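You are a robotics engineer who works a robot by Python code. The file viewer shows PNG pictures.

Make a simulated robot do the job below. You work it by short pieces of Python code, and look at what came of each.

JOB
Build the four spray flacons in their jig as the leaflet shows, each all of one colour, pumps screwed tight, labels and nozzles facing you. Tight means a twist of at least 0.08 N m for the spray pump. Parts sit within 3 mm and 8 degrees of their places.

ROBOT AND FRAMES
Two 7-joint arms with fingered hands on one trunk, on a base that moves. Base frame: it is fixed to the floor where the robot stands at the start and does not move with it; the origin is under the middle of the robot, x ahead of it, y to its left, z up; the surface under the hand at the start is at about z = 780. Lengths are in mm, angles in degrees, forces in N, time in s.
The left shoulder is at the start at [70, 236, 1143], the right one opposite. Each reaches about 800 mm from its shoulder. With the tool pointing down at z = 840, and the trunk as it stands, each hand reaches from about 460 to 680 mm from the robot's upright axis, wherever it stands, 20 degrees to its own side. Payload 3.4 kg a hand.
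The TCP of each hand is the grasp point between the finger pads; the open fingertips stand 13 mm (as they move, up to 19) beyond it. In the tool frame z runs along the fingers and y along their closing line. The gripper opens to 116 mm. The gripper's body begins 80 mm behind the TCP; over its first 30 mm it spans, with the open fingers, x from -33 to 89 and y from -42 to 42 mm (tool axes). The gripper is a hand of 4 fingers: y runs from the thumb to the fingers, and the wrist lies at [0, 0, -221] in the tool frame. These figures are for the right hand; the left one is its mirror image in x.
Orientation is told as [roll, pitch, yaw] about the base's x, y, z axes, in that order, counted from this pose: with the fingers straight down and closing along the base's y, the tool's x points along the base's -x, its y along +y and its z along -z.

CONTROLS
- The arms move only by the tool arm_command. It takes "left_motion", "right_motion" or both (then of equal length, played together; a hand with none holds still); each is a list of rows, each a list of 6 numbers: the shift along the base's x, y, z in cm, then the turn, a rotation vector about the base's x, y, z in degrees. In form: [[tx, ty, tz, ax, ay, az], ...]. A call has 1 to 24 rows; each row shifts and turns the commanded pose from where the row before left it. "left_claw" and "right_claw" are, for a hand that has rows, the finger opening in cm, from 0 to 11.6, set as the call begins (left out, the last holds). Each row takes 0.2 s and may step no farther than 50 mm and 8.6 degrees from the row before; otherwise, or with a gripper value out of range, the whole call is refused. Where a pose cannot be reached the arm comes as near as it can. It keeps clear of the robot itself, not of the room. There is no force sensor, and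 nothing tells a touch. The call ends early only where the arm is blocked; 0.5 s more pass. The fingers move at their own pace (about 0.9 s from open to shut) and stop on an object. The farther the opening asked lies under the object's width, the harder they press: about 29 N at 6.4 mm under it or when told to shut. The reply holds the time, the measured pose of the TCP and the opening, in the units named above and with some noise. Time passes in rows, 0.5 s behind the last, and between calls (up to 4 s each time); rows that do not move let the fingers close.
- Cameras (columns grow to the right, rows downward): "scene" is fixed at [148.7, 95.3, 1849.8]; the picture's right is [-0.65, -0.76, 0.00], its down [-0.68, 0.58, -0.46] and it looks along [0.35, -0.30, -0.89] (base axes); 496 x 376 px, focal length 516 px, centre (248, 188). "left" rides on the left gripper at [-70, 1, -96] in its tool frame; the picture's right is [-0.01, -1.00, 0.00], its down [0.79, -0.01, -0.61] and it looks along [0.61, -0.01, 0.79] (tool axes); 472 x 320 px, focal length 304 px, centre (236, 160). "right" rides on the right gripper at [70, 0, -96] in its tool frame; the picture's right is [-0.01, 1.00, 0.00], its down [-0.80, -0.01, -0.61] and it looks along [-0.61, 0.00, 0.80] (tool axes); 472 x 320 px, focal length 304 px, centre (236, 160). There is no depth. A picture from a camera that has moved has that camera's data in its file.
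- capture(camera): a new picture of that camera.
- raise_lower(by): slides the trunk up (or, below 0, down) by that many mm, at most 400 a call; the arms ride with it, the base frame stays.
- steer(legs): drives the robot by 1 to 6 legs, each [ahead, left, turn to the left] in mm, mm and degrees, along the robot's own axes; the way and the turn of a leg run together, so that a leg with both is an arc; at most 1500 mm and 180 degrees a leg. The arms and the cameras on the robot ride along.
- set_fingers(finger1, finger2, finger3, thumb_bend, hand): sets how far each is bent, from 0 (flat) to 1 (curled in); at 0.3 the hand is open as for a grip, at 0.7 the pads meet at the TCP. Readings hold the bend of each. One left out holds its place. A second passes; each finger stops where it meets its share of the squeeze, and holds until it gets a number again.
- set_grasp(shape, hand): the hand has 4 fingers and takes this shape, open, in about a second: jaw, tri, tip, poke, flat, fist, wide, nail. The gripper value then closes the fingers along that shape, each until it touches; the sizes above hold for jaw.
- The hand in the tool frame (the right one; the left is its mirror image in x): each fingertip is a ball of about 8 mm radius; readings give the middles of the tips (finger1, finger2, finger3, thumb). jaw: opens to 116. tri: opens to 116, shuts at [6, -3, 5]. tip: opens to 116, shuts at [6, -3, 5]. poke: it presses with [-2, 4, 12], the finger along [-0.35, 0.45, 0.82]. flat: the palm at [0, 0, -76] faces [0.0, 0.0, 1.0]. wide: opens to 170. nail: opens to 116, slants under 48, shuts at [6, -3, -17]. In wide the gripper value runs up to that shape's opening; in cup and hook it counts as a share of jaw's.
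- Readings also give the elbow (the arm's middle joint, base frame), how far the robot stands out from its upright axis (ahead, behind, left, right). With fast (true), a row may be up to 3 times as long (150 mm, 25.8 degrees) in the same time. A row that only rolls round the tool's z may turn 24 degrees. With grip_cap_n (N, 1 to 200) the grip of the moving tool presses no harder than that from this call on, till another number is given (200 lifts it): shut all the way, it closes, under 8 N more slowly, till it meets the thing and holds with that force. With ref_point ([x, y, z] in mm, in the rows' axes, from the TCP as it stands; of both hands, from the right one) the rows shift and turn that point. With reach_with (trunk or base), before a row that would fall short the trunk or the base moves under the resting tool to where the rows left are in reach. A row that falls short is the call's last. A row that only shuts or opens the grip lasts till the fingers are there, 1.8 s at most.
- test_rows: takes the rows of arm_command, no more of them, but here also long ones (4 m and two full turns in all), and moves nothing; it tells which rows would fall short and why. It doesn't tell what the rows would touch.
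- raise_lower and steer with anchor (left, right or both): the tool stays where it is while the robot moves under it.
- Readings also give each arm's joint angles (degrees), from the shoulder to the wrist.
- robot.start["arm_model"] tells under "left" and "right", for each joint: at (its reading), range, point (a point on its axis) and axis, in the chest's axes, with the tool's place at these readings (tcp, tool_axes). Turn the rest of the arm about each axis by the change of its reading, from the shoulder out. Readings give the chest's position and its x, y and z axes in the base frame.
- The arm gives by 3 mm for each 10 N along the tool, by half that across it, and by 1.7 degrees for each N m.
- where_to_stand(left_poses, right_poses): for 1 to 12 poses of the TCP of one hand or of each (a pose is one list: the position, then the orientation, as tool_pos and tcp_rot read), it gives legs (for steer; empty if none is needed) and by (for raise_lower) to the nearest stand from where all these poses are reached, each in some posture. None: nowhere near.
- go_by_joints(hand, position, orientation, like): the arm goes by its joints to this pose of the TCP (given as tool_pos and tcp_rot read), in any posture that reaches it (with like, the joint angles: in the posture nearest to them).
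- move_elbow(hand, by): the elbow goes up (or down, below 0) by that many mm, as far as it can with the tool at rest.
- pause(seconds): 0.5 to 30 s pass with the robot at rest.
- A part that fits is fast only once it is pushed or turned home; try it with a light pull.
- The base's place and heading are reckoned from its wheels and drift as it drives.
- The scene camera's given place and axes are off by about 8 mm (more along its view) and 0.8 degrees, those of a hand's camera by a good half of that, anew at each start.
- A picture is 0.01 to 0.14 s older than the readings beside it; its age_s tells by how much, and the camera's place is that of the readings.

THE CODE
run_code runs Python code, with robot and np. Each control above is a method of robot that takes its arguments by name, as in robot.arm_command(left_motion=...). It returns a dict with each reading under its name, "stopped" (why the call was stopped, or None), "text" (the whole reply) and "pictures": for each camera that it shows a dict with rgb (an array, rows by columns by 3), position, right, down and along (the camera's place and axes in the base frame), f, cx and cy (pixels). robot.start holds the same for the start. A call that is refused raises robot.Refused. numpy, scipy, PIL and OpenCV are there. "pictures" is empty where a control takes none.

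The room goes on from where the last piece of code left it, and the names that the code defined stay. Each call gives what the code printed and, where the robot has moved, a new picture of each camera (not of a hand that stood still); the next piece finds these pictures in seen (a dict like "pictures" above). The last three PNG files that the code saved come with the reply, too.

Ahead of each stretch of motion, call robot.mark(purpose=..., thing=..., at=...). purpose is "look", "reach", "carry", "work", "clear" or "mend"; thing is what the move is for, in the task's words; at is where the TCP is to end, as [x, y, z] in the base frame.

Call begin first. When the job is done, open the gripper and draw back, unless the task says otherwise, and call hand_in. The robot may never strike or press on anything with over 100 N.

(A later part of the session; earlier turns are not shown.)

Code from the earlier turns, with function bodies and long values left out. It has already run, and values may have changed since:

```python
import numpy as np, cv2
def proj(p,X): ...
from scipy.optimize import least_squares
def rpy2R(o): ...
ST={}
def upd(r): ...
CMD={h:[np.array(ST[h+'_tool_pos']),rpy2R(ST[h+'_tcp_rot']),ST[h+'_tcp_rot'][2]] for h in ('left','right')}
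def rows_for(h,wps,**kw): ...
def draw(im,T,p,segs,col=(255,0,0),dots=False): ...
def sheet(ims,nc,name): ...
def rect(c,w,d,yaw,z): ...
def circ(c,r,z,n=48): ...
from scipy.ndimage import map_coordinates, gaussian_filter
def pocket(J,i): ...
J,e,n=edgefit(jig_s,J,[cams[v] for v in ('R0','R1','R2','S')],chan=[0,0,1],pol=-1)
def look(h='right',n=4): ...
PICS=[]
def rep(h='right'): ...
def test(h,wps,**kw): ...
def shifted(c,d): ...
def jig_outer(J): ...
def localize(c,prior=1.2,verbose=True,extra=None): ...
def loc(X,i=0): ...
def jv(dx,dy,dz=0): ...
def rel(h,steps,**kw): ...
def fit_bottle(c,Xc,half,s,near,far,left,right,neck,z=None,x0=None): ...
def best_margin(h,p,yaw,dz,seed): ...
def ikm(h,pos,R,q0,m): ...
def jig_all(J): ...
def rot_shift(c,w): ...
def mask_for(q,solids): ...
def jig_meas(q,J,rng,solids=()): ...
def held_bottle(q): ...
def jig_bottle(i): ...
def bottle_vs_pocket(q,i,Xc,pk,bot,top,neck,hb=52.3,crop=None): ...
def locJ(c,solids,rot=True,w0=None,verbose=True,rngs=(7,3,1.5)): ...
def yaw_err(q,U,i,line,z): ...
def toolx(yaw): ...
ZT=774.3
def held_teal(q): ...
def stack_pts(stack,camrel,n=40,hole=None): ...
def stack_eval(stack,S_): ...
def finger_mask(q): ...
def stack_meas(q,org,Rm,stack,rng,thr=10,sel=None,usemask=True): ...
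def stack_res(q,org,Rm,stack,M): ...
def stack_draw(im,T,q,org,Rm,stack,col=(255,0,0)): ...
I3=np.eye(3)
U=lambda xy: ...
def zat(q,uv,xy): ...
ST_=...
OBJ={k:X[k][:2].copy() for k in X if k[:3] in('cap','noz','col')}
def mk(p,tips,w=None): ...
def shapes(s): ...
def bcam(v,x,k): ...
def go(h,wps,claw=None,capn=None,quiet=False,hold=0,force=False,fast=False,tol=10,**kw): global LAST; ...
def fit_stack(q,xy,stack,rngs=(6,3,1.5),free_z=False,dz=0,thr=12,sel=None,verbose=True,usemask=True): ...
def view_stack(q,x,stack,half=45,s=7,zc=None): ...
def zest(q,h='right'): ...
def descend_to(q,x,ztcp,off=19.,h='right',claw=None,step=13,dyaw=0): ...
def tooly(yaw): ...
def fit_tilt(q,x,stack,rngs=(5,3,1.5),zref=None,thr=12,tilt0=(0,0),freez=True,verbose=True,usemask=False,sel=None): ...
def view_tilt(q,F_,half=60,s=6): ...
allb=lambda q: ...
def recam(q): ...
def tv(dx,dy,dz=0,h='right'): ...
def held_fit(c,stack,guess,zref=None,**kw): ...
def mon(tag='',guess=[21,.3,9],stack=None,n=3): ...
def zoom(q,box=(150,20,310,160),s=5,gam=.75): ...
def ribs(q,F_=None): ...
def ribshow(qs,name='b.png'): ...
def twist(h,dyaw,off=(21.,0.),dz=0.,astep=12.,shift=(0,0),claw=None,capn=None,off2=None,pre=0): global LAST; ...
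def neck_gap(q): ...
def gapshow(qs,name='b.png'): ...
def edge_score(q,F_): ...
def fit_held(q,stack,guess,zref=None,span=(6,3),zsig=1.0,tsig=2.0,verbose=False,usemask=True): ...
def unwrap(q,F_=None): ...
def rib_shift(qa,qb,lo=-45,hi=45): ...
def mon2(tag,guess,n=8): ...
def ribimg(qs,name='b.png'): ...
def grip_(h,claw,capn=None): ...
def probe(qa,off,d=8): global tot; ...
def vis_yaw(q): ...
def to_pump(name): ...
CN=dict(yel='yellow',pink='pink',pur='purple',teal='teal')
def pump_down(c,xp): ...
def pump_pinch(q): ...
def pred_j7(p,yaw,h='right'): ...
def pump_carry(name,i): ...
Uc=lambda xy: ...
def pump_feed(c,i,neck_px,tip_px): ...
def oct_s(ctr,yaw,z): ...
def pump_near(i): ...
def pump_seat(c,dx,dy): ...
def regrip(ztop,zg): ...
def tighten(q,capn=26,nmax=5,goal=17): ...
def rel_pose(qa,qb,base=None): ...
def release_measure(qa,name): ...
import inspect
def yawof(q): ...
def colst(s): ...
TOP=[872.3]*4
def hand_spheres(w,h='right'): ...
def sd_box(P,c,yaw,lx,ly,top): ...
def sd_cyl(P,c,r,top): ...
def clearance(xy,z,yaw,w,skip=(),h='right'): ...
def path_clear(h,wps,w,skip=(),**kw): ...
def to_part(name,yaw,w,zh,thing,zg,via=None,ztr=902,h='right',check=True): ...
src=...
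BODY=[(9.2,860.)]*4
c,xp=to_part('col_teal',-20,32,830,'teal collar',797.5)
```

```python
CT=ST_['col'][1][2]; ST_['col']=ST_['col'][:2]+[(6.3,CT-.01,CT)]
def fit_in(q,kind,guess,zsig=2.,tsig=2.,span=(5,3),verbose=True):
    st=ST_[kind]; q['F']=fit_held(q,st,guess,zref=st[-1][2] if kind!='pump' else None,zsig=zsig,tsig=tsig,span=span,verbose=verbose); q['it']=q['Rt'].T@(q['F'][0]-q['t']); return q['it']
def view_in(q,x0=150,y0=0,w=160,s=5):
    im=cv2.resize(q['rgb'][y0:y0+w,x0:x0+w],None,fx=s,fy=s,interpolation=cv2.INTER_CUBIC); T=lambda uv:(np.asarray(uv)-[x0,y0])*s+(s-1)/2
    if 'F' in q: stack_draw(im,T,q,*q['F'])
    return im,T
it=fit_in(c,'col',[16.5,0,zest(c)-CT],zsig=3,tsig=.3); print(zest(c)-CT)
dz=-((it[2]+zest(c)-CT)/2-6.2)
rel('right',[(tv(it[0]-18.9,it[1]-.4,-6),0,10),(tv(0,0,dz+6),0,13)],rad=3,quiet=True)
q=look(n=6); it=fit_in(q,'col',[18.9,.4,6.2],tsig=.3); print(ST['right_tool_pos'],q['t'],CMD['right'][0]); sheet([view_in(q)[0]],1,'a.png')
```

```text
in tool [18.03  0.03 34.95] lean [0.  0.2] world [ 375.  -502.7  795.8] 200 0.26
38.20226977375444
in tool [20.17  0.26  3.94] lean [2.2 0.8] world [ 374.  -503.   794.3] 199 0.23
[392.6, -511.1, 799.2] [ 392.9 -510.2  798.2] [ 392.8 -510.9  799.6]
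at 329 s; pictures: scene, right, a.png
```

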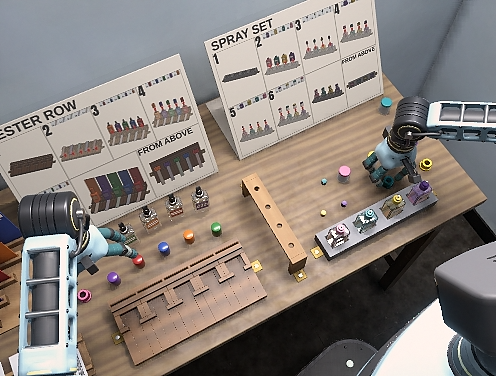

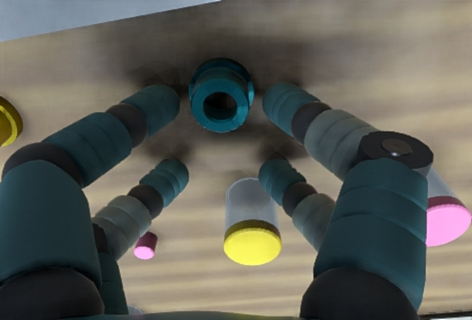

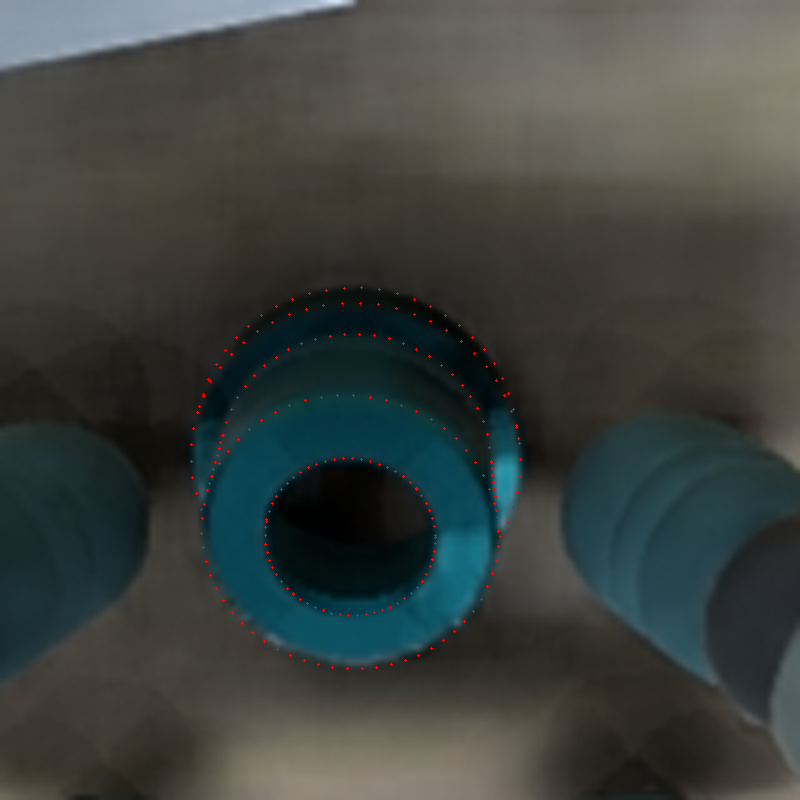

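```python
def colst(s): return [(s[0],ZT,ZT+s[1]),(s[2],ZT+s[1],ZT+s[3]),(s[4],ZT+s[3]-.01,ZT+s[3])]
def withz(q,z):
    p=dict(q); d=np.array([0,0,z-q['t'][2]]); p['position']=q['position']+d; p['t']=q['t']+d; return p
VV=[withz(c,829.5),withz(q,799.0)]+[PICS[k]['ql'] for k in (65,108,124,121,122)]
xs=np.array([[375.8,-503.],[375,-503.3]]+[OBJ['col_teal']]*3+[OBJ['col_yel']]*2); s=np.array([13.4,3.9,11.1,17.4,6.3])
for i,v in enumerate(VV): xs[i]=fit_stack(v,xs[i],colst(s),rngs=(3,2),verbose=False,thr=7)[:2]
for rng in (2,1.5,1.2):
    Ms=[stack_meas(v,np.r_[xs[i],0],I3,colst(s),rng,thr=7) for i,v in enumerate(VV)]
    f=lambda y:np.concatenate([stack_res(v,np.r_[y[5+2*i:7+2*i],0],I3,colst(y[:5]),Ms[i])/.4*(2 if i<2 else 1) for i,v in enumerate(VV)])
    o=least_squares(f,np.r_[s,xs.ravel()],loss='cauchy'); s=o.x[:5]; xs=o.x[5:].reshape(-1,2); print(np.array2string(s,precision=2),np.median(np.abs(o.fun))*.4)
ST_['col']=colst(s); CT=ZT+s[3]
print(VV[1]['Rt'].T@(np.r_[xs[1],CT]-VV[1]['t'])); fit_in(q,'col',[19,.3,7],tsig=1); fit_in(c,'col',[17,0,37],tsig=1)
if abs(q['it'][0]-18.9)<1.3:
    grip_('right',0,11); upd(robot.arm_command(right_motion=[[0.]*6])); print(ST['right_fingertips'])
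    g=look(n=5); fit_in(g,'col',[19,.3,7]); sheet([view_in(g)[0]],1,'a.png')
```

```text
[13.33  4.15 11.01 17.81  6.5 ] 0.18029663364710782
[13.32  4.2  11.   17.88  6.53] 0.17160520320217346
[13.32  4.22 11.   17.9   6.54] 0.18330350285792896
[18.6  0.   6.8]
in tool [18.98  0.08  6.13] lean [0.5 0.1] world [ 375.1 -503.6  792.1] 202 0.16
in tool [17.16 -0.06 37.07] lean [-0.3  0. ] world [ 375.8 -503.1  793.7] 202 0.13
[[18.8, 18.5, 3.7], [-19.1, 6.3, 4.2], [-19.4, -6.9, 4.5], [17.9, -14.9, 4.1]]
in tool [18.96  2.17  5.99] lean [0.2 1.1] world [ 375.9 -501.8  792.3] 161 0.11
at 331 s; pictures: scene, right, a.png
```

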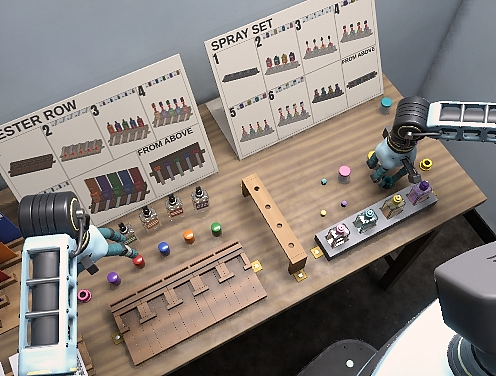

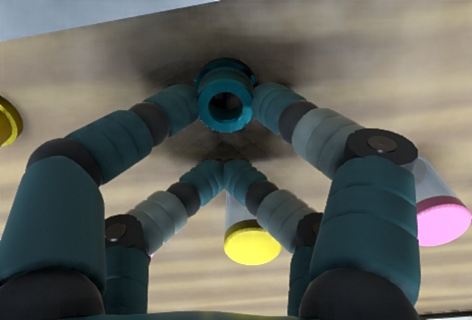

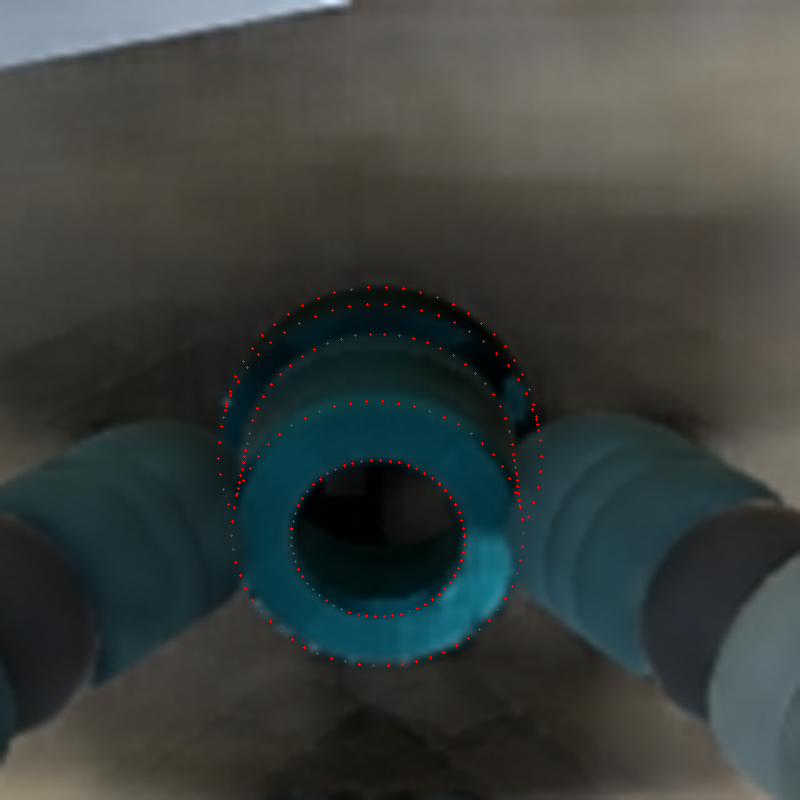

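```python
def sx(h): return 1 if h=='right' else -1
def carry_to(name,i,yaw,it,zh,short=24,h='right',w=14,zlift=None,via=None,zfin=867):
    p=CMD[h][0]; y0=CMD[h][2]; fin=pocket(J,i)-it[0]*toolx(yaw)-it[1]*tooly(yaw); tg=fin-short*toolx(yaw)*sx(h)
    robot.mark(purpose='carry',thing=CN[name.split('_')[1]]+' '+{'col':'collar','noz':'nozzle','cap':'cap'}[name[:3]],at=[*map(float,fin),zfin])
    wp=[(p[0],p[1],p[2]+12,y0,12),(p[0],p[1],(zlift or zh)-4,y0,35)]+(via or [])+[(tg[0],tg[1],zh,yaw,35)]
    OBJ.pop(name,None); print('clear',path_clear(h,wp,w,(),astep=8.5,rad=14,h_=None) if False else path_clear(h,wp,w,(),astep=8.5,rad=14))
    go(h,wp,rad=14,quiet=True); print(ST[h+'_tool_pos'],CMD[h][0],ST[h+'_joint angles'],ST[h+'_fingertips'])
    c=look(h,n=6); fit_in(c,name[:3],it); cl=locJ(c,allb,rngs=(4,2.5,1.5)); c['ql']=cl; return c
c=carry_to('col_teal',1,-10,g['it'],905)
cl=c['ql']; xp=fit_stack(cl,pocket(J,1),[(r,a-1,b-1) for r,a,b in ST_['pump']],rngs=(4,2,1.5),thr=7); print(pocket(J,1))
im,T=view_in(c,s=6); stack_draw(im,T,cl,xp-[0,0,1],I3,ST_['pump']); sheet([im],1,'a.png')
```

```text
clear (np.float64(2.9), 'cap_yel', array([ 393., -511.,  814.,  -20.]))
[374.2, -387.4, 905.9] [ 373.  -385.7  905. ] [49.5, 65.2, -57.9, 128.2, -106.2, 95.6, 158.1] [[18.8, 18.5, 3.7], [-19.0, 4.7, 3.9], [-18.9, -4.4, 4.3], [17.2, -14.4, 4.0]]
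in tool [19.08  2.38  5.84] lean [1.3 1.8] world [ 354.3 -380.4  900. ] 158 0.3
locJ [ 0.24 -0.05  0.05  0.01 -0.01 -0.06] 89 0.12 [ 372.9 -386.1  905.9]
fit [ 331.36 -375.8     0.  ] 172 0.27 in tool [42.75  3.09 46.35]
[ 331.1 -376.1]
at 334 s; pictures: scene, right, a.png
```

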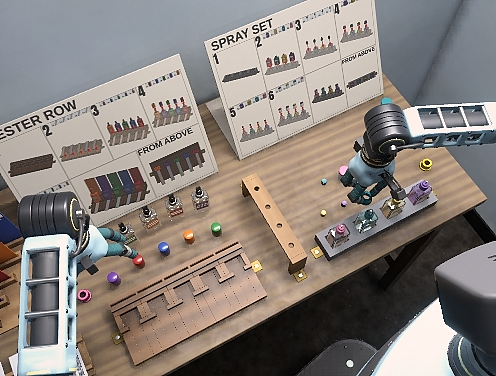

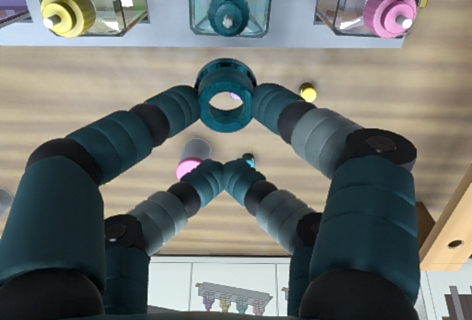

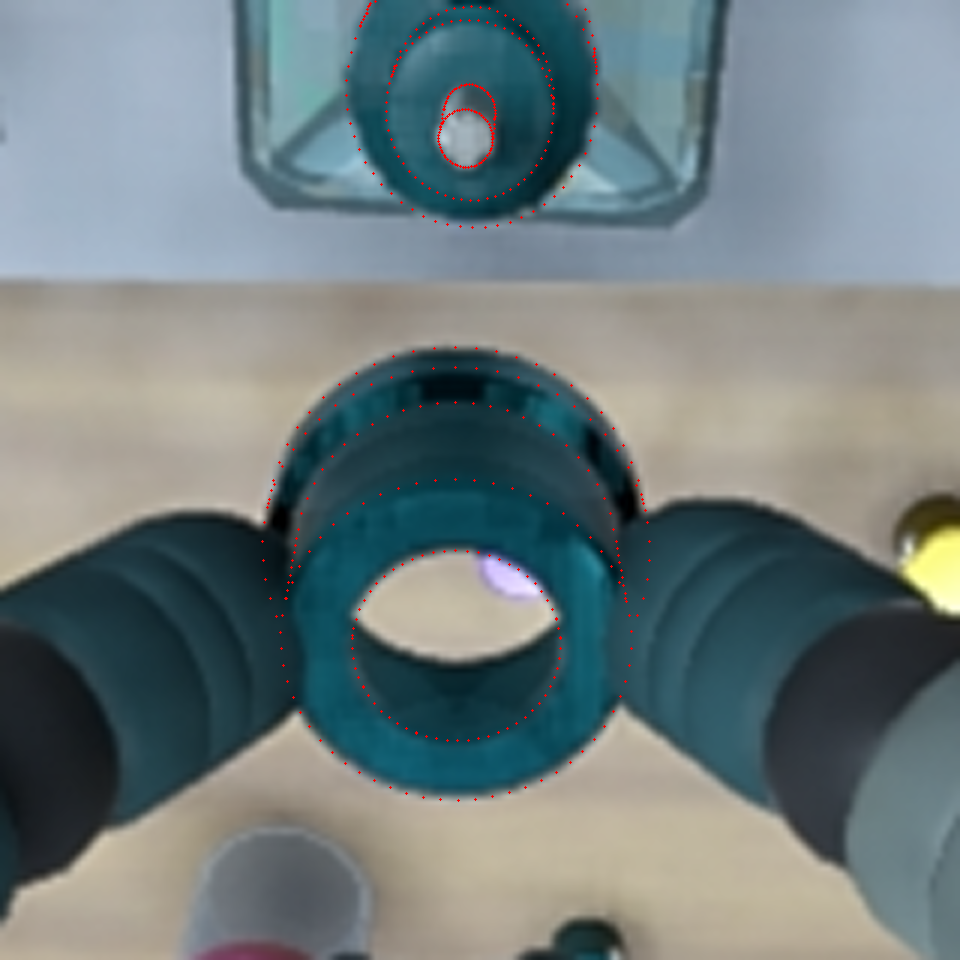

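```python
def over(c,tgt,bot,zbot,h='right',hb=None):
    """bring the held part's lower end (bot, tool frame) over tgt (tool frame) and down to the height zbot"""
    e=np.array(tgt[:2])-bot[:2]; dz=zbot+bot[2]-c['ql']['t'][2]; print('move',e,dz)
    rel(h,[(tv(e[0],e[1],-2,h),0,14),(tv(0,0,dz+2,h),0,8)],rad=2.5,quiet=True)
def bottom_of(c,H,k=.6):
    ax=c['Rt'].T@c['F'][1][:,2]; return c['it']+np.r_[-k*H*ax[:2],H]
tp=cl['Rt'].T@(np.r_[xp[:2],859.6]-cl['t'])
over(c,tp,bottom_of(c,17.9),863.)
q=look(n=8); fit_in(q,'col',c['it']); ql=locJ(q,allb,rngs=(4,2.5,1.5)); q['ql']=ql
print('pump in tool',ql['Rt'].T@(np.r_[xp[:2],859.6]-ql['t']),bottom_of(q,17.9))
im,T=view_in(q,s=7); draw(im,T,ql,[circ(xp[:2],1.8,872.2),rect(xp[:2],39.2,27.4,J[2],841.3)],dots=False); sheet([im],1,'a.png')
```

```text
move [23.9  1.1] -19.212148006192706
in tool [18.84  2.06  5.75] lean [-0.2  1.1] world [ 332.3 -373.8  879.7] 147 0.2
locJ [-0.13 -1.26 -0.34  0.02 -0.   -0.15] 56 0.12 [ 350.4 -380.4  885.1]
pump in tool [19.5  1.3 25.5] [18.9  1.9 23.7]
at 335 s; pictures: scene, right, a.png
```

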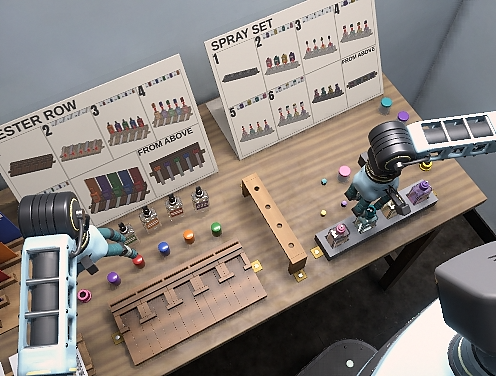

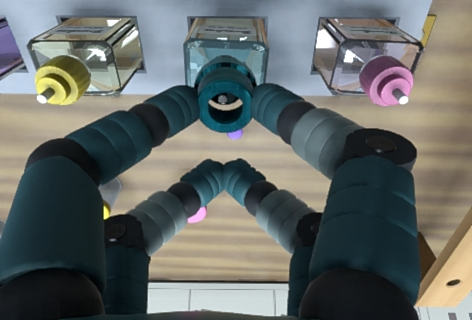

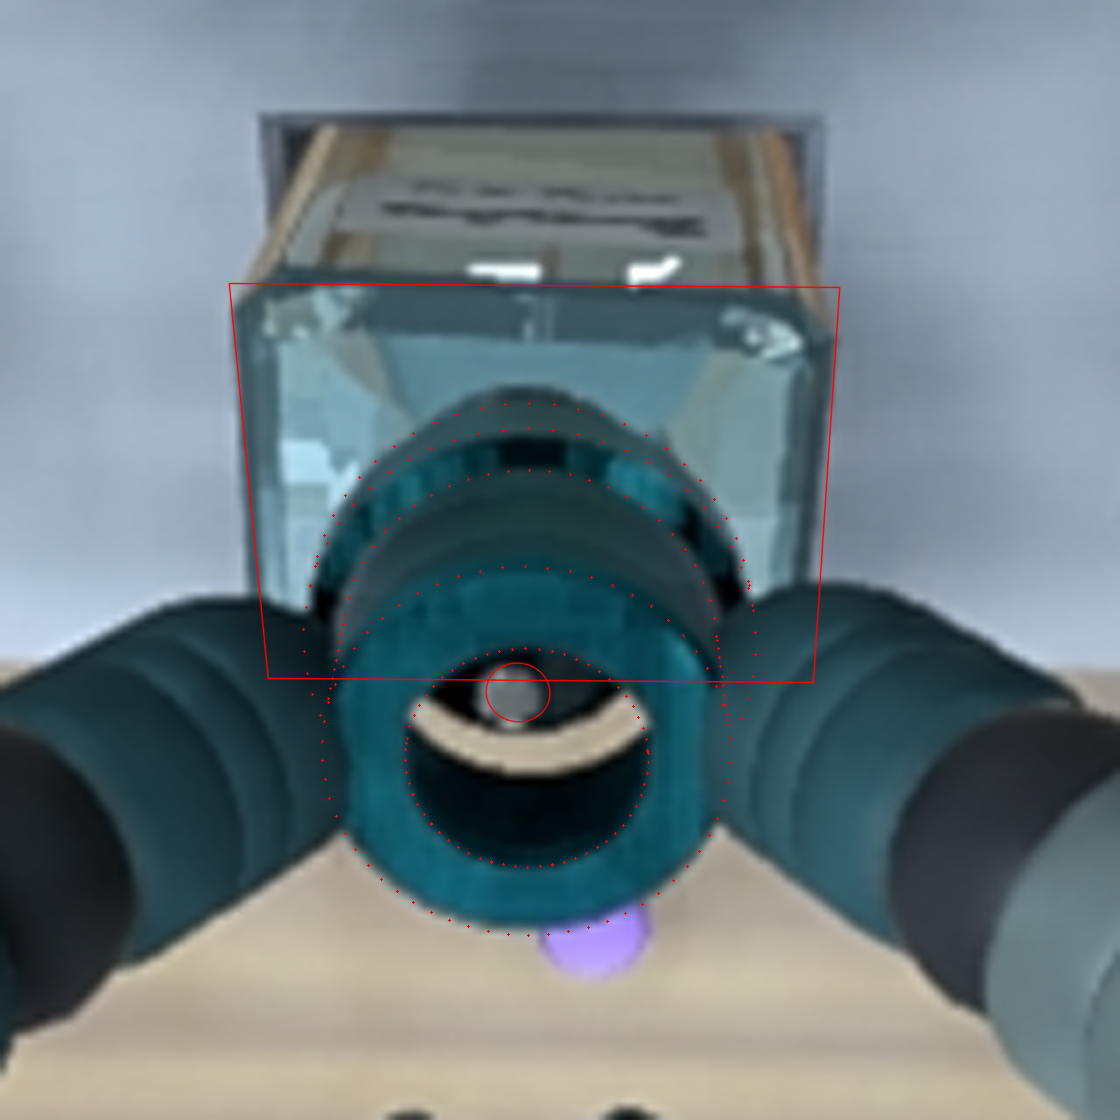

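```python
def monk(kind,tag,guess,n=6,h='right'):
    q=look(h,n=n); it=fit_in(q,kind,guess,verbose=False); ql=locJ(q,allb,rngs=(4,2.5,1.5),verbose=False); q['ql']=ql
    print(tag,'cmd z %.1f read %.1f cam %.1f loc %.1f'%(CMD[h][0][2],ST[h+'_tool_pos'][2],q['t'][2],ql['t'][2]),'in tool',np.array2string(it,precision=2),'lean',np.degrees((q['Rt'].T@q['F'][1][:,2])[:2]).round(1),'world',ql['t']+ql['Rt']@it,ST[h+'_fingertips'][0][1],ST[h+'_fingertips'][3][1]); return q
print(CMD['right'][0])
rel('right',[(tv(.45,-1.0,-.5),0,5),(tv(0,0,-6.5),0,4)],rad=.5,ease=False,quiet=True)
q=monk('col','entered',q['it']); sheet([view_in(q,s=6)[0]],1,'a.png')
```

```text
[ 349.7 -380.5  885.8]
entered cmd z 878.8 read 878.8 cam 878.6 loc 878.3 in tool [18.83  2.08  5.77] lean [0.2 1.2] world [ 331.5 -375.4  872.6] 18.0 -15.4
at 336 s; pictures: scene, right, a.png
```

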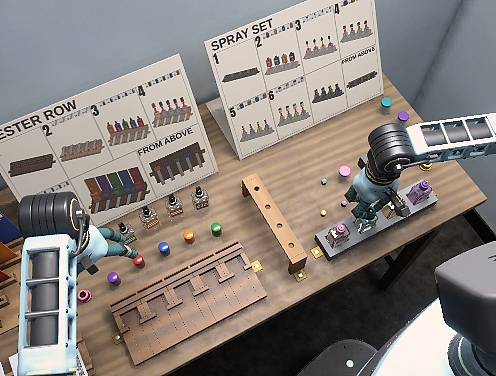

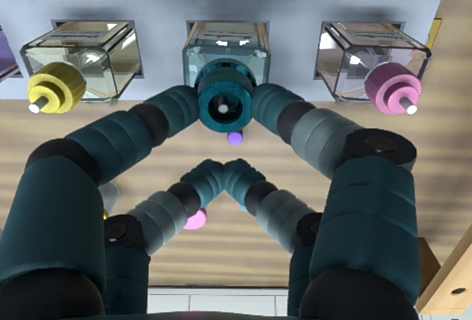

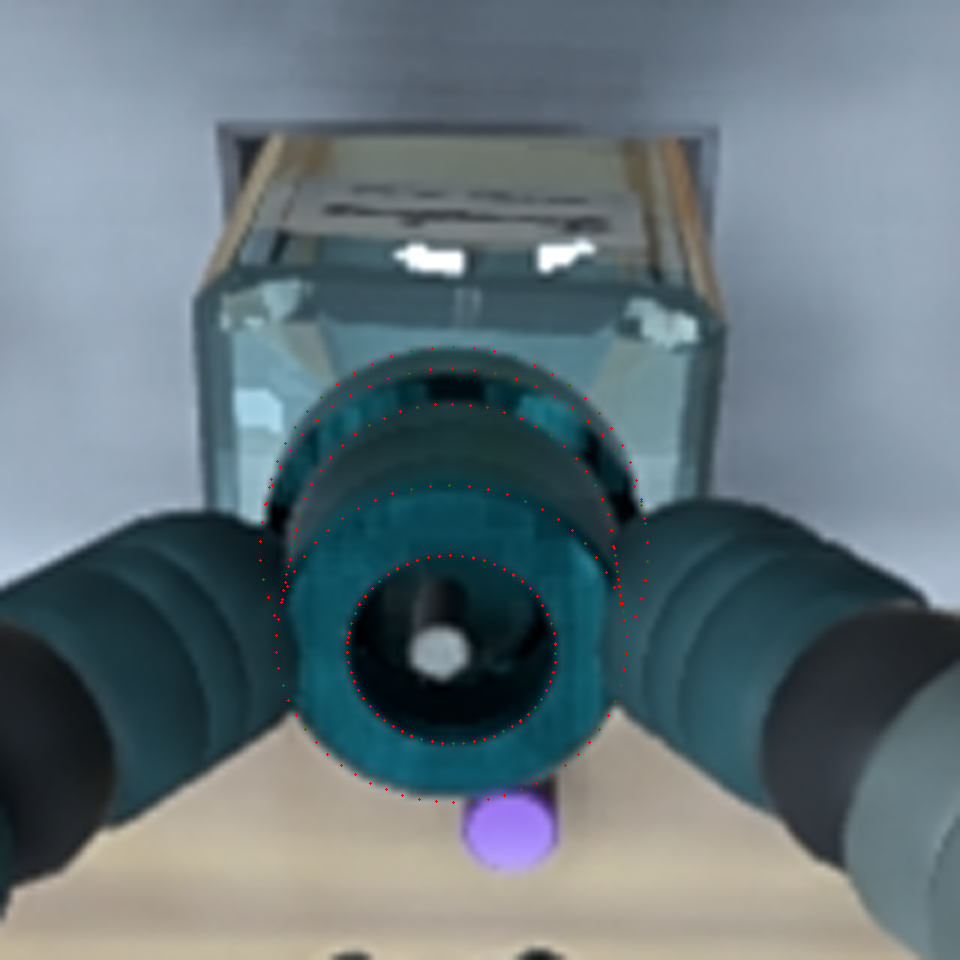

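```python
robot.mark(purpose='work',thing='teal collar',at=[float(v) for v in CMD['right'][0]+[0,0,-15]])
rel('right',[(tv(0,-.6,-3),0,5),(tv(0,0,-8.5),0,5)],rad=.5,ease=False,quiet=True)
q=monk('col','near seat',q['it']); ims=[view_in(q,s=5)[0]]
if q['ql']['t'][2]-CMD['right'][0][2]<3:
    rel('right',[(tv(0,0,-3.5),0,4)],ease=False,quiet=True)
    q=monk('col','pressed',q['it']); ims.append(view_in(q,s=5)[0])
sheet(ims,2,'a.png')
```

```text
near seat cmd z 867.3 read 868.4 cam 868.5 loc 868.1 in tool [18.68  1.67  4.69] lean [ 0.6 -0.2] world [ 331.3 -376.2  863.5] 18.0 -15.4
pressed cmd z 863.8 read 866.7 cam 867.6 loc 867.5 in tool [18.32  1.34  4.14] lean [ 0.4 -0.1] world [ 331.4 -376.6  863.5] 17.6 -15.4
at 337 s; pictures: scene, right, a.png
```

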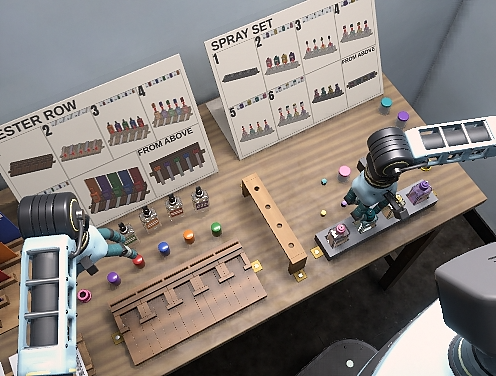

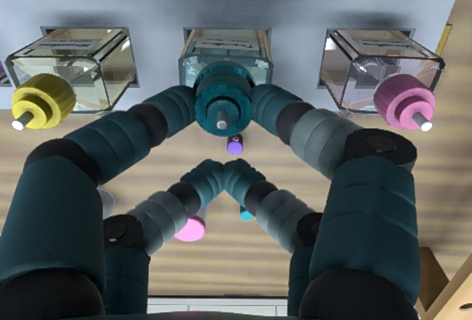

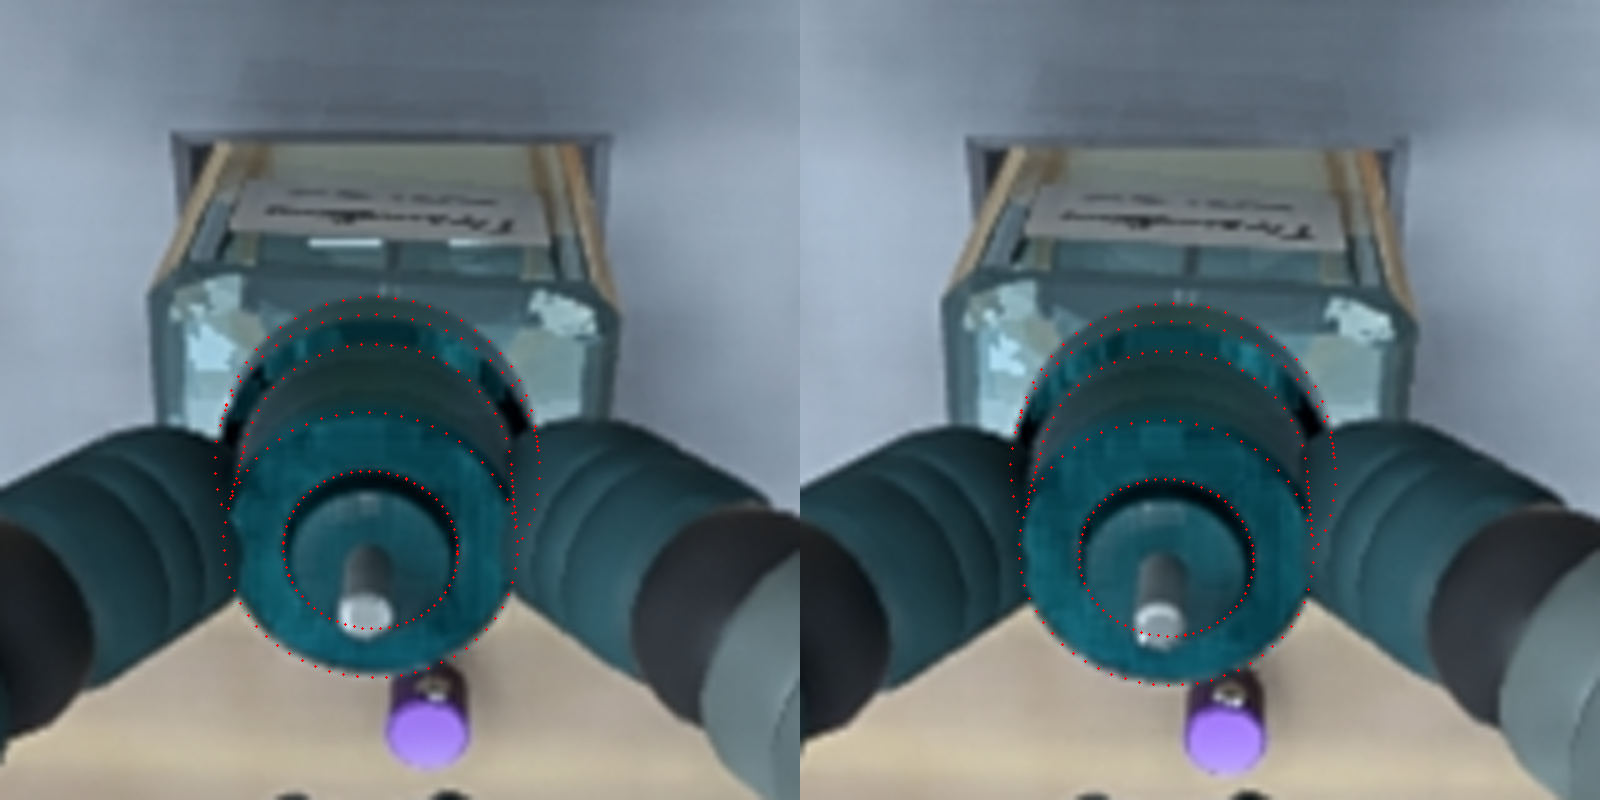

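```python
rel('right',[(tv(0,0,-2),0,2),(tv(0,0,-2),0,2)],ease=False,quiet=True,claw=0,capn=20)
q=monk('col','pressed2',q['it']); ims.append(view_in(q,s=5)[0]); sheet(ims[-2:],2,'a.png')
```

```text
pressed2 cmd z 859.8 read 864.4 cam 864.9 loc 865.1 in tool [17.73  0.61  2.99] lean [ 0.2 -0.7] world [ 332.5 -377.   862.2] 17.0 -15.4
at 338 s; pictures: scene, a.png
```

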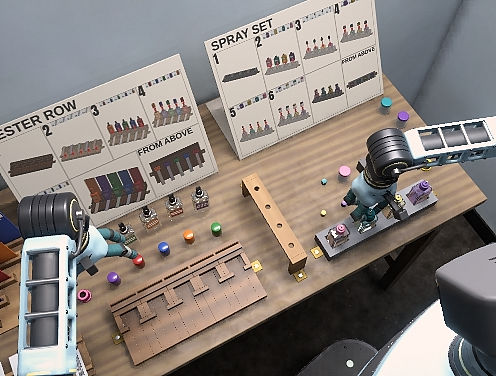

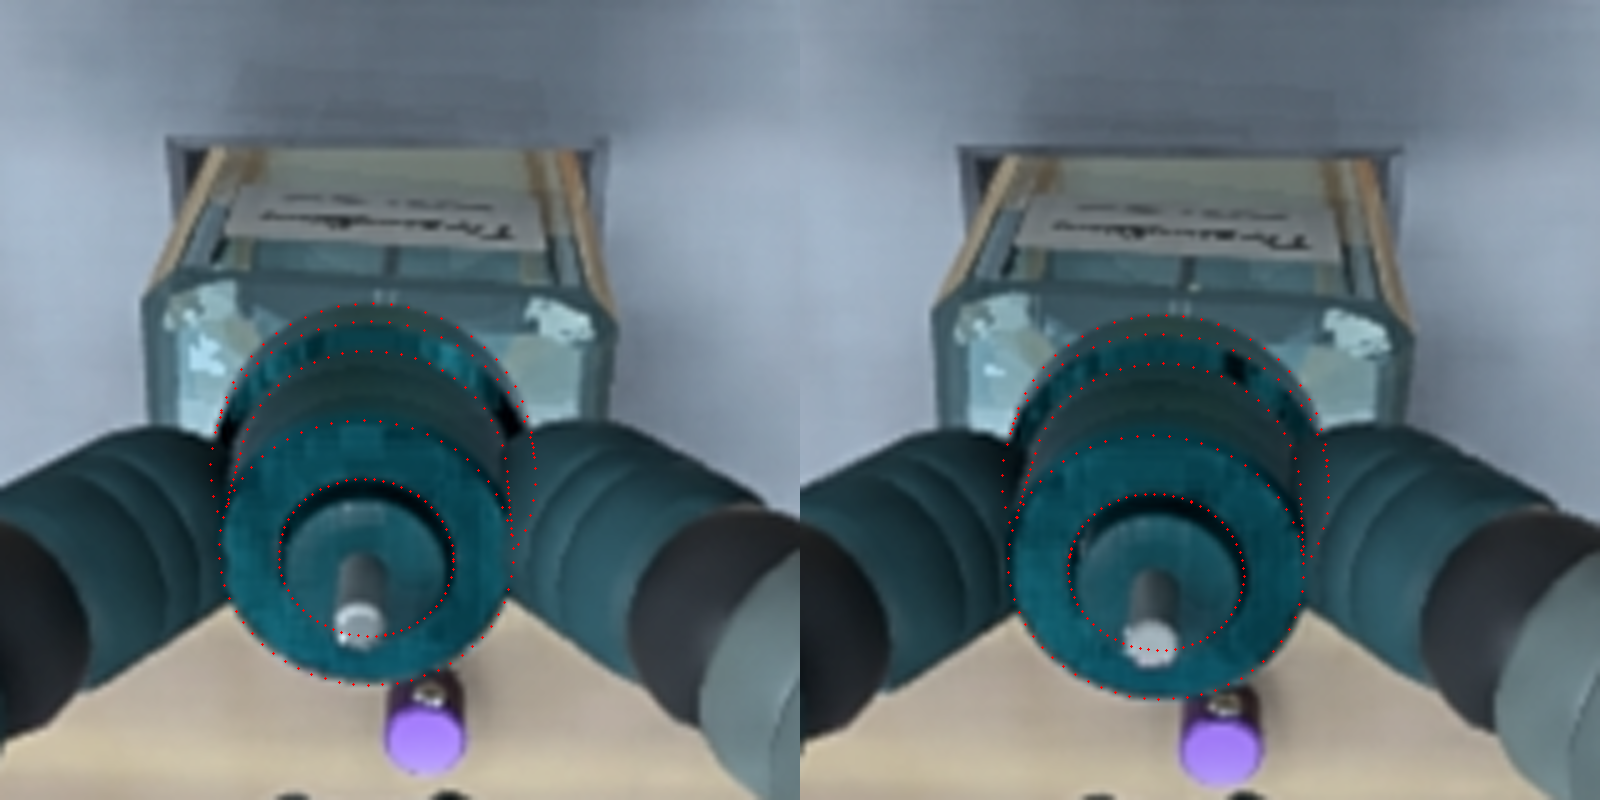

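```python
def stem_d(q,d0=10.):
    """height of the stem's top over the collar's top, from one picture"""
    o,Rm,st=q['F']; g=gaussian_filter(q['rgbf']**.5*16,(.5,.5,0))[...,0]; best=(-1e9,)
    ang=np.linspace(0,2*np.pi,24,endpoint=False); C=np.c_[np.cos(ang),np.sin(ang),0*ang]; up=np.array([0,0,1.])
    for d in np.arange(d0-4,d0+4,.05):
        for dy in np.arange(-1,1.01,.1):
            c0=o+up*d+q['Rt'][:,1]*dy; a=proj(q,c0+1.3*C); b=proj(q,c0+2.3*C)
            s_=(map_coordinates(g,[a[:,1],a[:,0]],order=1)-map_coordinates(g,[b[:,1],b[:,0]],order=1)).mean()
            if s_>best[0]: best=(s_,d,dy)
    return round(best[1],2),round(best[2],2),round(best[0])
print([stem_d(p_) for p_ in PICS[-3:]])
rel('right',[(tv(0,0,-3.5),0,2)],ease=False,quiet=True)
q=monk('col','pressed3',q['it']); print(stem_d(q)); ims.append(view_in(q,s=5)[0]); sheet(ims[-2:],2,'a.png')
```

```text
[(np.float64(9.6), np.float64(-0.0), 96), (np.float64(9.8), np.float64(-0.1), 87), (np.float64(10.25), np.float64(0.1), 95)]
pressed3 cmd z 856.3 read 862.3 cam 862.9 loc 862.8 in tool [18.17  0.52 -0.02] lean [ 0.2 -0.1] world [ 333.3 -377.3  863. ] 16.3 -15.4
(np.float64(10.0), np.float64(-0.1), 98)
at 339 s; pictures: scene, a.png
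```

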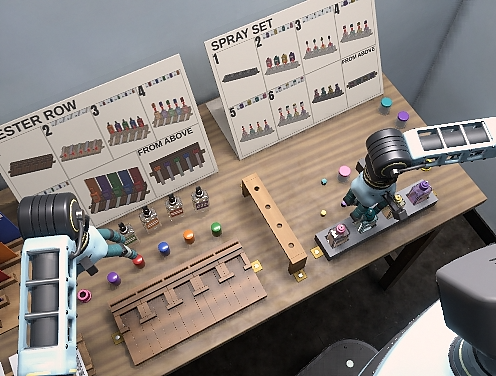

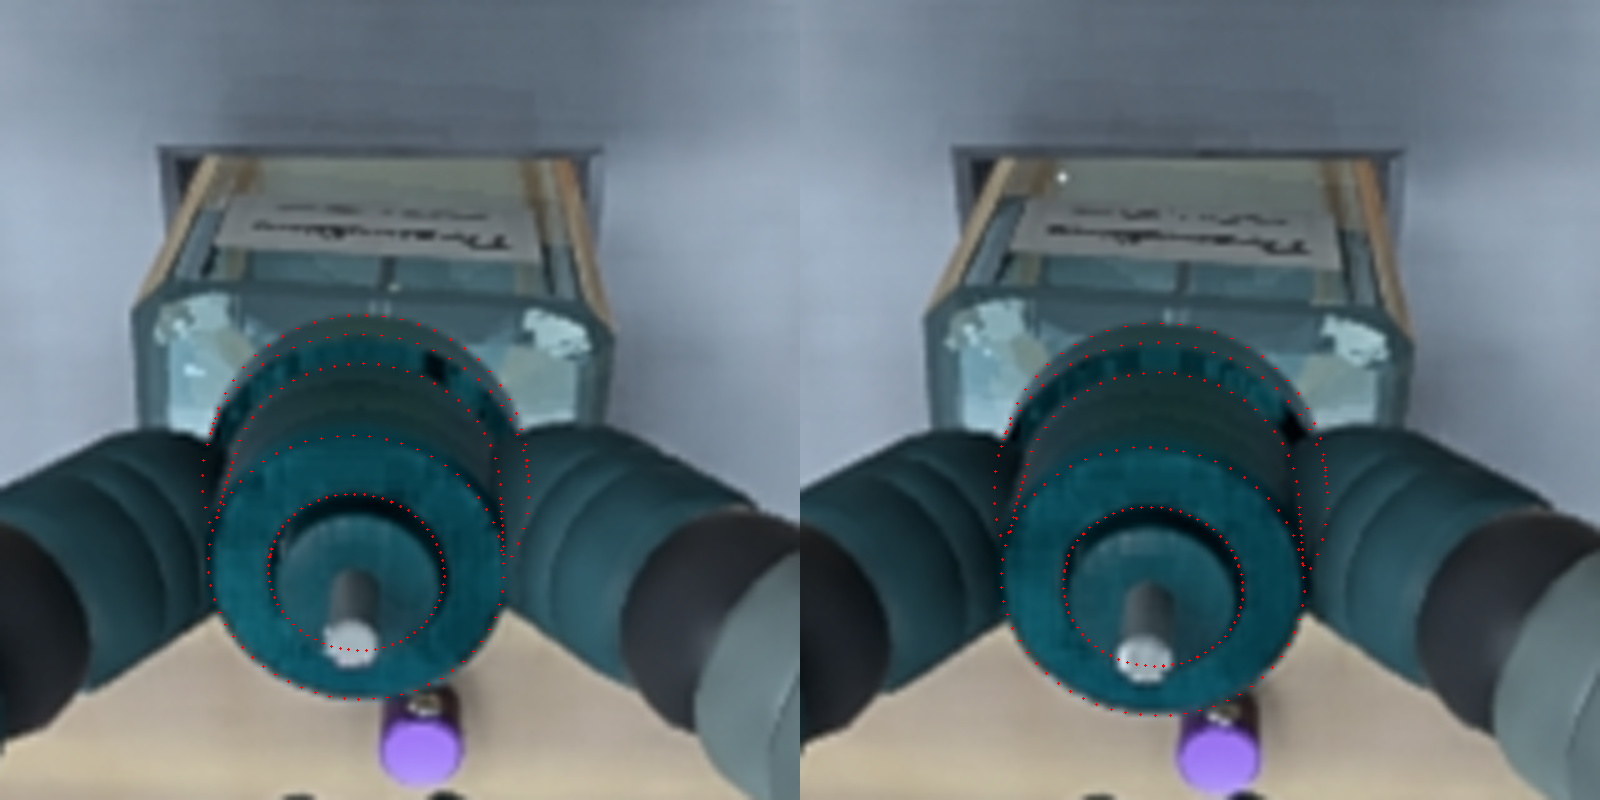

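```python
rel('right',[(tv(0,0,12.5),0,5)],ease=False,quiet=True,claw=0,capn=12)
q=monk('col','pulled',[18.3,.8,2]); print(stem_d(q,8.5)); ims.append(view_in(q,s=5)[0]); sheet(ims[-2:],2,'a.png')
```

```text
pulled cmd z 868.8 read 868.5 cam 868.5 loc 868.0 in tool [18.16  1.93  2.55] lean [0.2 0.6] world [ 331.8 -375.7  865.4] 18.5 -13.5
(np.float64(9.95), np.float64(-0.1), 95)
at 340 s; pictures: scene, right, a.png
```

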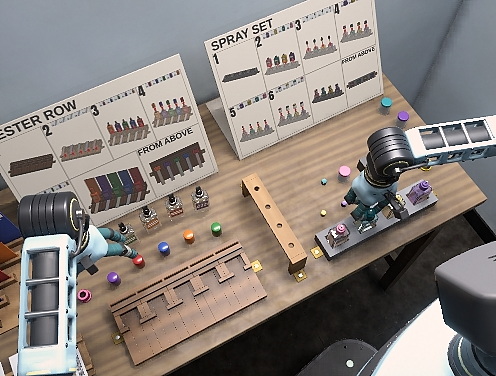

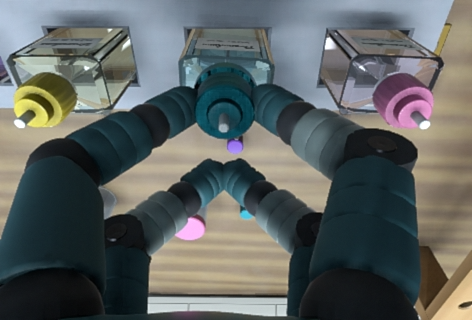

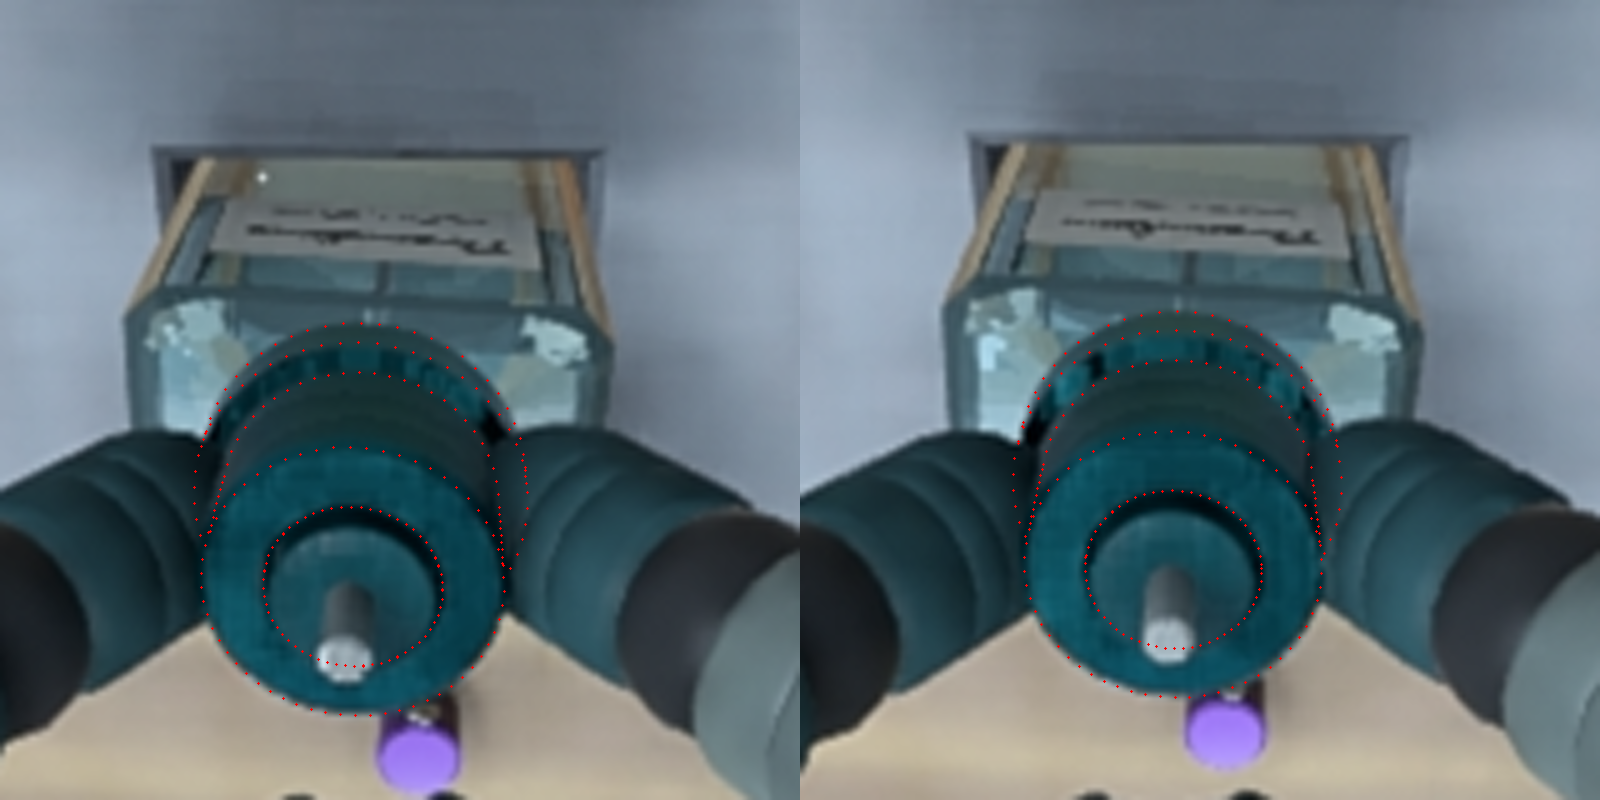

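```python
def set_down(thing,dz,w,h='right'):
    rel(h,[(tv(0,0,dz,h),0,4)],ease=False,quiet=True)
    robot.mark(purpose='clear',thing=thing,at=[float(v) for v in CMD[h][0]+[0,0,35]])
    grip_(h,w)
set_down('teal collar',-3.6,32); BODY[1]=(11.2,862.3)
print([(y,round(min(clearance(OBJ['col_yel']-18.8*toolx(y),798.5,y,w_,('col_yel',))[0] for w_ in (32,16)),1)) for y in range(-40,10,5)])
c,xp=to_part('col_yel',-20,32,830,'yellow collar',798.5)
it=fit_in(c,'col',[18.8,0,zest(c)-CT],zsig=3,tsig=.3); print(zest(c)-CT)
```

```text
[(-40, np.float64(6.5)), (-35, np.float64(8.1)), (-30, np.float64(9.8)), (-25, np.float64(12.0)), (-20, np.float64(13.3)), (-15, np.float64(10.8)), (-10, np.float64(8.9)), (-5, np.float64(7.2)), (0, np.float64(5.3)), (5, np.float64(3.1))]
clear (np.float64(2.1), 'p1', array([ 349., -382.,  873.,  -10.]))
[367.7, -613.6, 830.8] [ 366.8 -613.5  830. ] [34.9, 91.8, -59.5, 106.5, -96.1, 65.9, 126.7] [94.1, -662.5, 1180.7]
fit [ 349.77 -606.81    0.  ] 199 0.24 in tool [19.25 -1.31 51.98]
in tool [19.51 -1.31 37.57] lean [-0.  -0.2] world [ 349.5 -606.7  792.9] 196 0.13
38.44564854653038
at 344 s; pictures: scene, right, a.png
```

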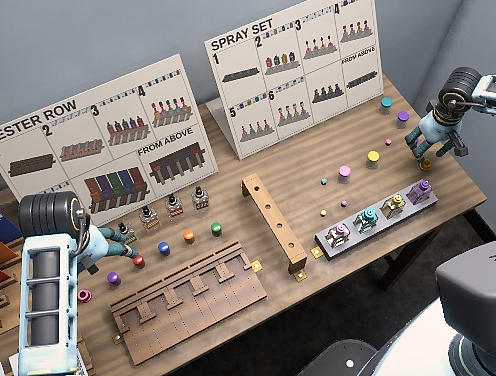

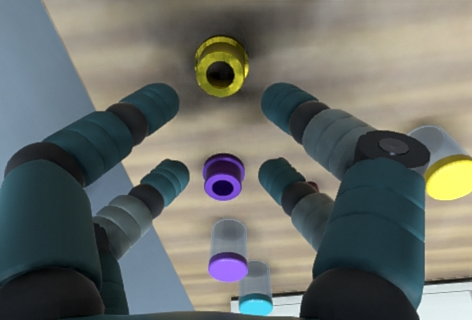

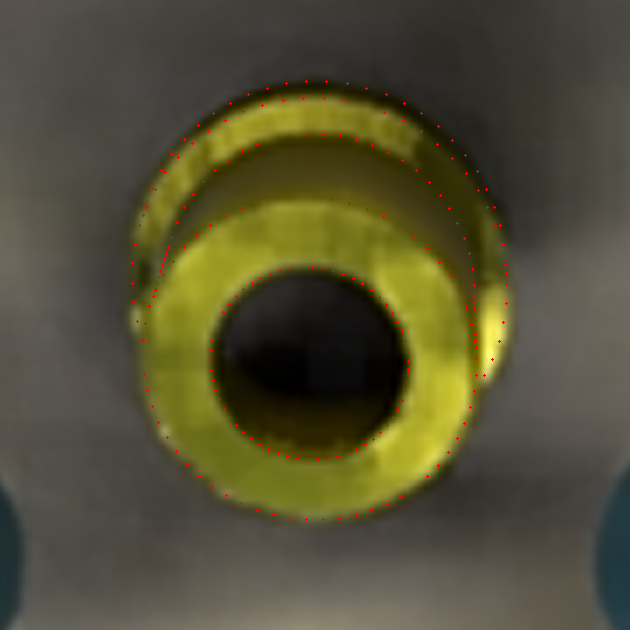

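```python
def col_pick(c,h='right',x0=18.9,y0=.8,ztop=6.3):
    it=c['it']; dz=-((it[2]+zest(c,h)-CT)/2-ztop)
    rel(h,[(tv(it[0]-x0,it[1]-y0,-6,h),0,10),(tv(0,0,dz+6,h),0,13)],rad=3,quiet=True)
    q=look(h,n=6); it=fit_in(q,'col',[x0,y0,ztop],tsig=.5); print(ST[h+'_tool_pos'],q['t'],CMD[h][0])
    e=it-[x0,y0,ztop]
    if abs(e[0])>1.1 or abs(e[1])>2 or abs(e[2])>2.2: rel(h,[(tv(e[0],e[1],-e[2]*.7,h),0,5)],quiet=True); print('trim',e)
    grip_(h,0,11); upd(robot.arm_command(**{h+'_motion':[[0.]*6]})); print(ST[h+'_fingertips'])
    g=look(h,n=5); fit_in(g,'col',[x0,y0,ztop]); return g
PST=[(r,a-1,b-1) for r,a,b in ST_['pump']]
def see_pump(c,i):
    cl=c['ql']; xp=fit_stack(cl,pocket(J,i),PST,rngs=(4,2,1.5),thr=7); print(pocket(J,i))
    im,T=view_in(c,s=5); stack_draw(im,T,cl,xp,I3,PST); return xp,im
def col_over(c,xp,h='right'):
    cl=c['ql']; tp=cl['Rt'].T@(np.r_[xp[:2],859.6]-cl['t'])
    over(c,tp,bottom_of(c,17.9),863.,h)
    q=look(h,n=8); fit_in(q,'col',c['it']); ql=locJ(q,allb,rngs=(4,2.5,1.5)); q['ql']=ql
    print('pump in tool',ql['Rt'].T@(np.r_[xp[:2],859.6]-ql['t']),'bottom',bottom_of(q,17.9))
    im,T=view_in(q,s=7); draw(im,T,ql,[circ(xp[:2],1.8,872.2),rect(xp[:2],39.2,27.4,J[2],841.3)],dots=False); return q,im
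g=col_pick(c)
if abs(g['it'][0]-18.9)<2.2:
    c=carry_to('col_yel',2,-15,g['it'],905,short=20,via=None)
    xp,im0=see_pump(c,2); sheet([im0],1,'b.png')
    if np.linalg.norm(xp[:2]-pocket(J,2))<2.5:
        q,im=col_over(c,xp); sheet([im],1,'a.png')
```

```text
in tool [17.26  0.26  4.63] lean [-0.  -0.2] world [ 348.8 -606.8  792.9] 194 0.15
[365.2, -615.7, 797.5] [ 364.9 -613.   797.5] [ 365.5 -615.3  798.3]
trim [-1.6 -0.5 -1.7]
[[19.0, 17.5, 4.4], [-19.3, 4.6, 3.8], [-18.3, -5.6, 4.3], [19.0, -15.1, 4.0]]
in tool [19.79  2.12  3.97] lean [0.4 1.7] world [ 349.4 -606.1  794.9] 132 0.16
clear (np.float64(12.1), 'col_pur', array([ 367., -616.,  803.,  -20.]))
[353.5, -457.7, 904.5] [ 354.7 -458.5  905. ] [43.6, 83.3, -53.3, 131.0, -100.1, 85.9, 151.8] [[19.0, 17.5, 4.4], [-19.3, 4.6, 3.8], [-18.3, -5.6, 4.3], [18.7, -14.1, 4.1]]
in tool [20.04  2.29  3.88] lean [1.6 1.5] world [ 335.3 -449.9  902.2] 135 0.2
locJ [-0.47  0.09 -0.09  0.01  0.   -0.03] 64 0.12 [ 353.6 -457.3  906. ]
fit [ 317.6  -446.72    0.  ] 190 0.31 in tool [37.53  0.71 46.37]
[ 316.8 -446.2]
move [17.8 -1.3] -21.20816731092293
in tool [19.41  2.23  4.8 ] lean [-0.3  1. ] world [ 319.1 -446.9  879.6] 131 0.2
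locJ [-0.24  0.54 -0.29  0.01  0.    0.  ] 57 0.05 [ 337.  -453.7  884. ]
pump in tool [20.5  1.6 24.5] bottom [19.5  2.  22.7]
at 352 s; pictures: scene, right, b.png, a.png
```

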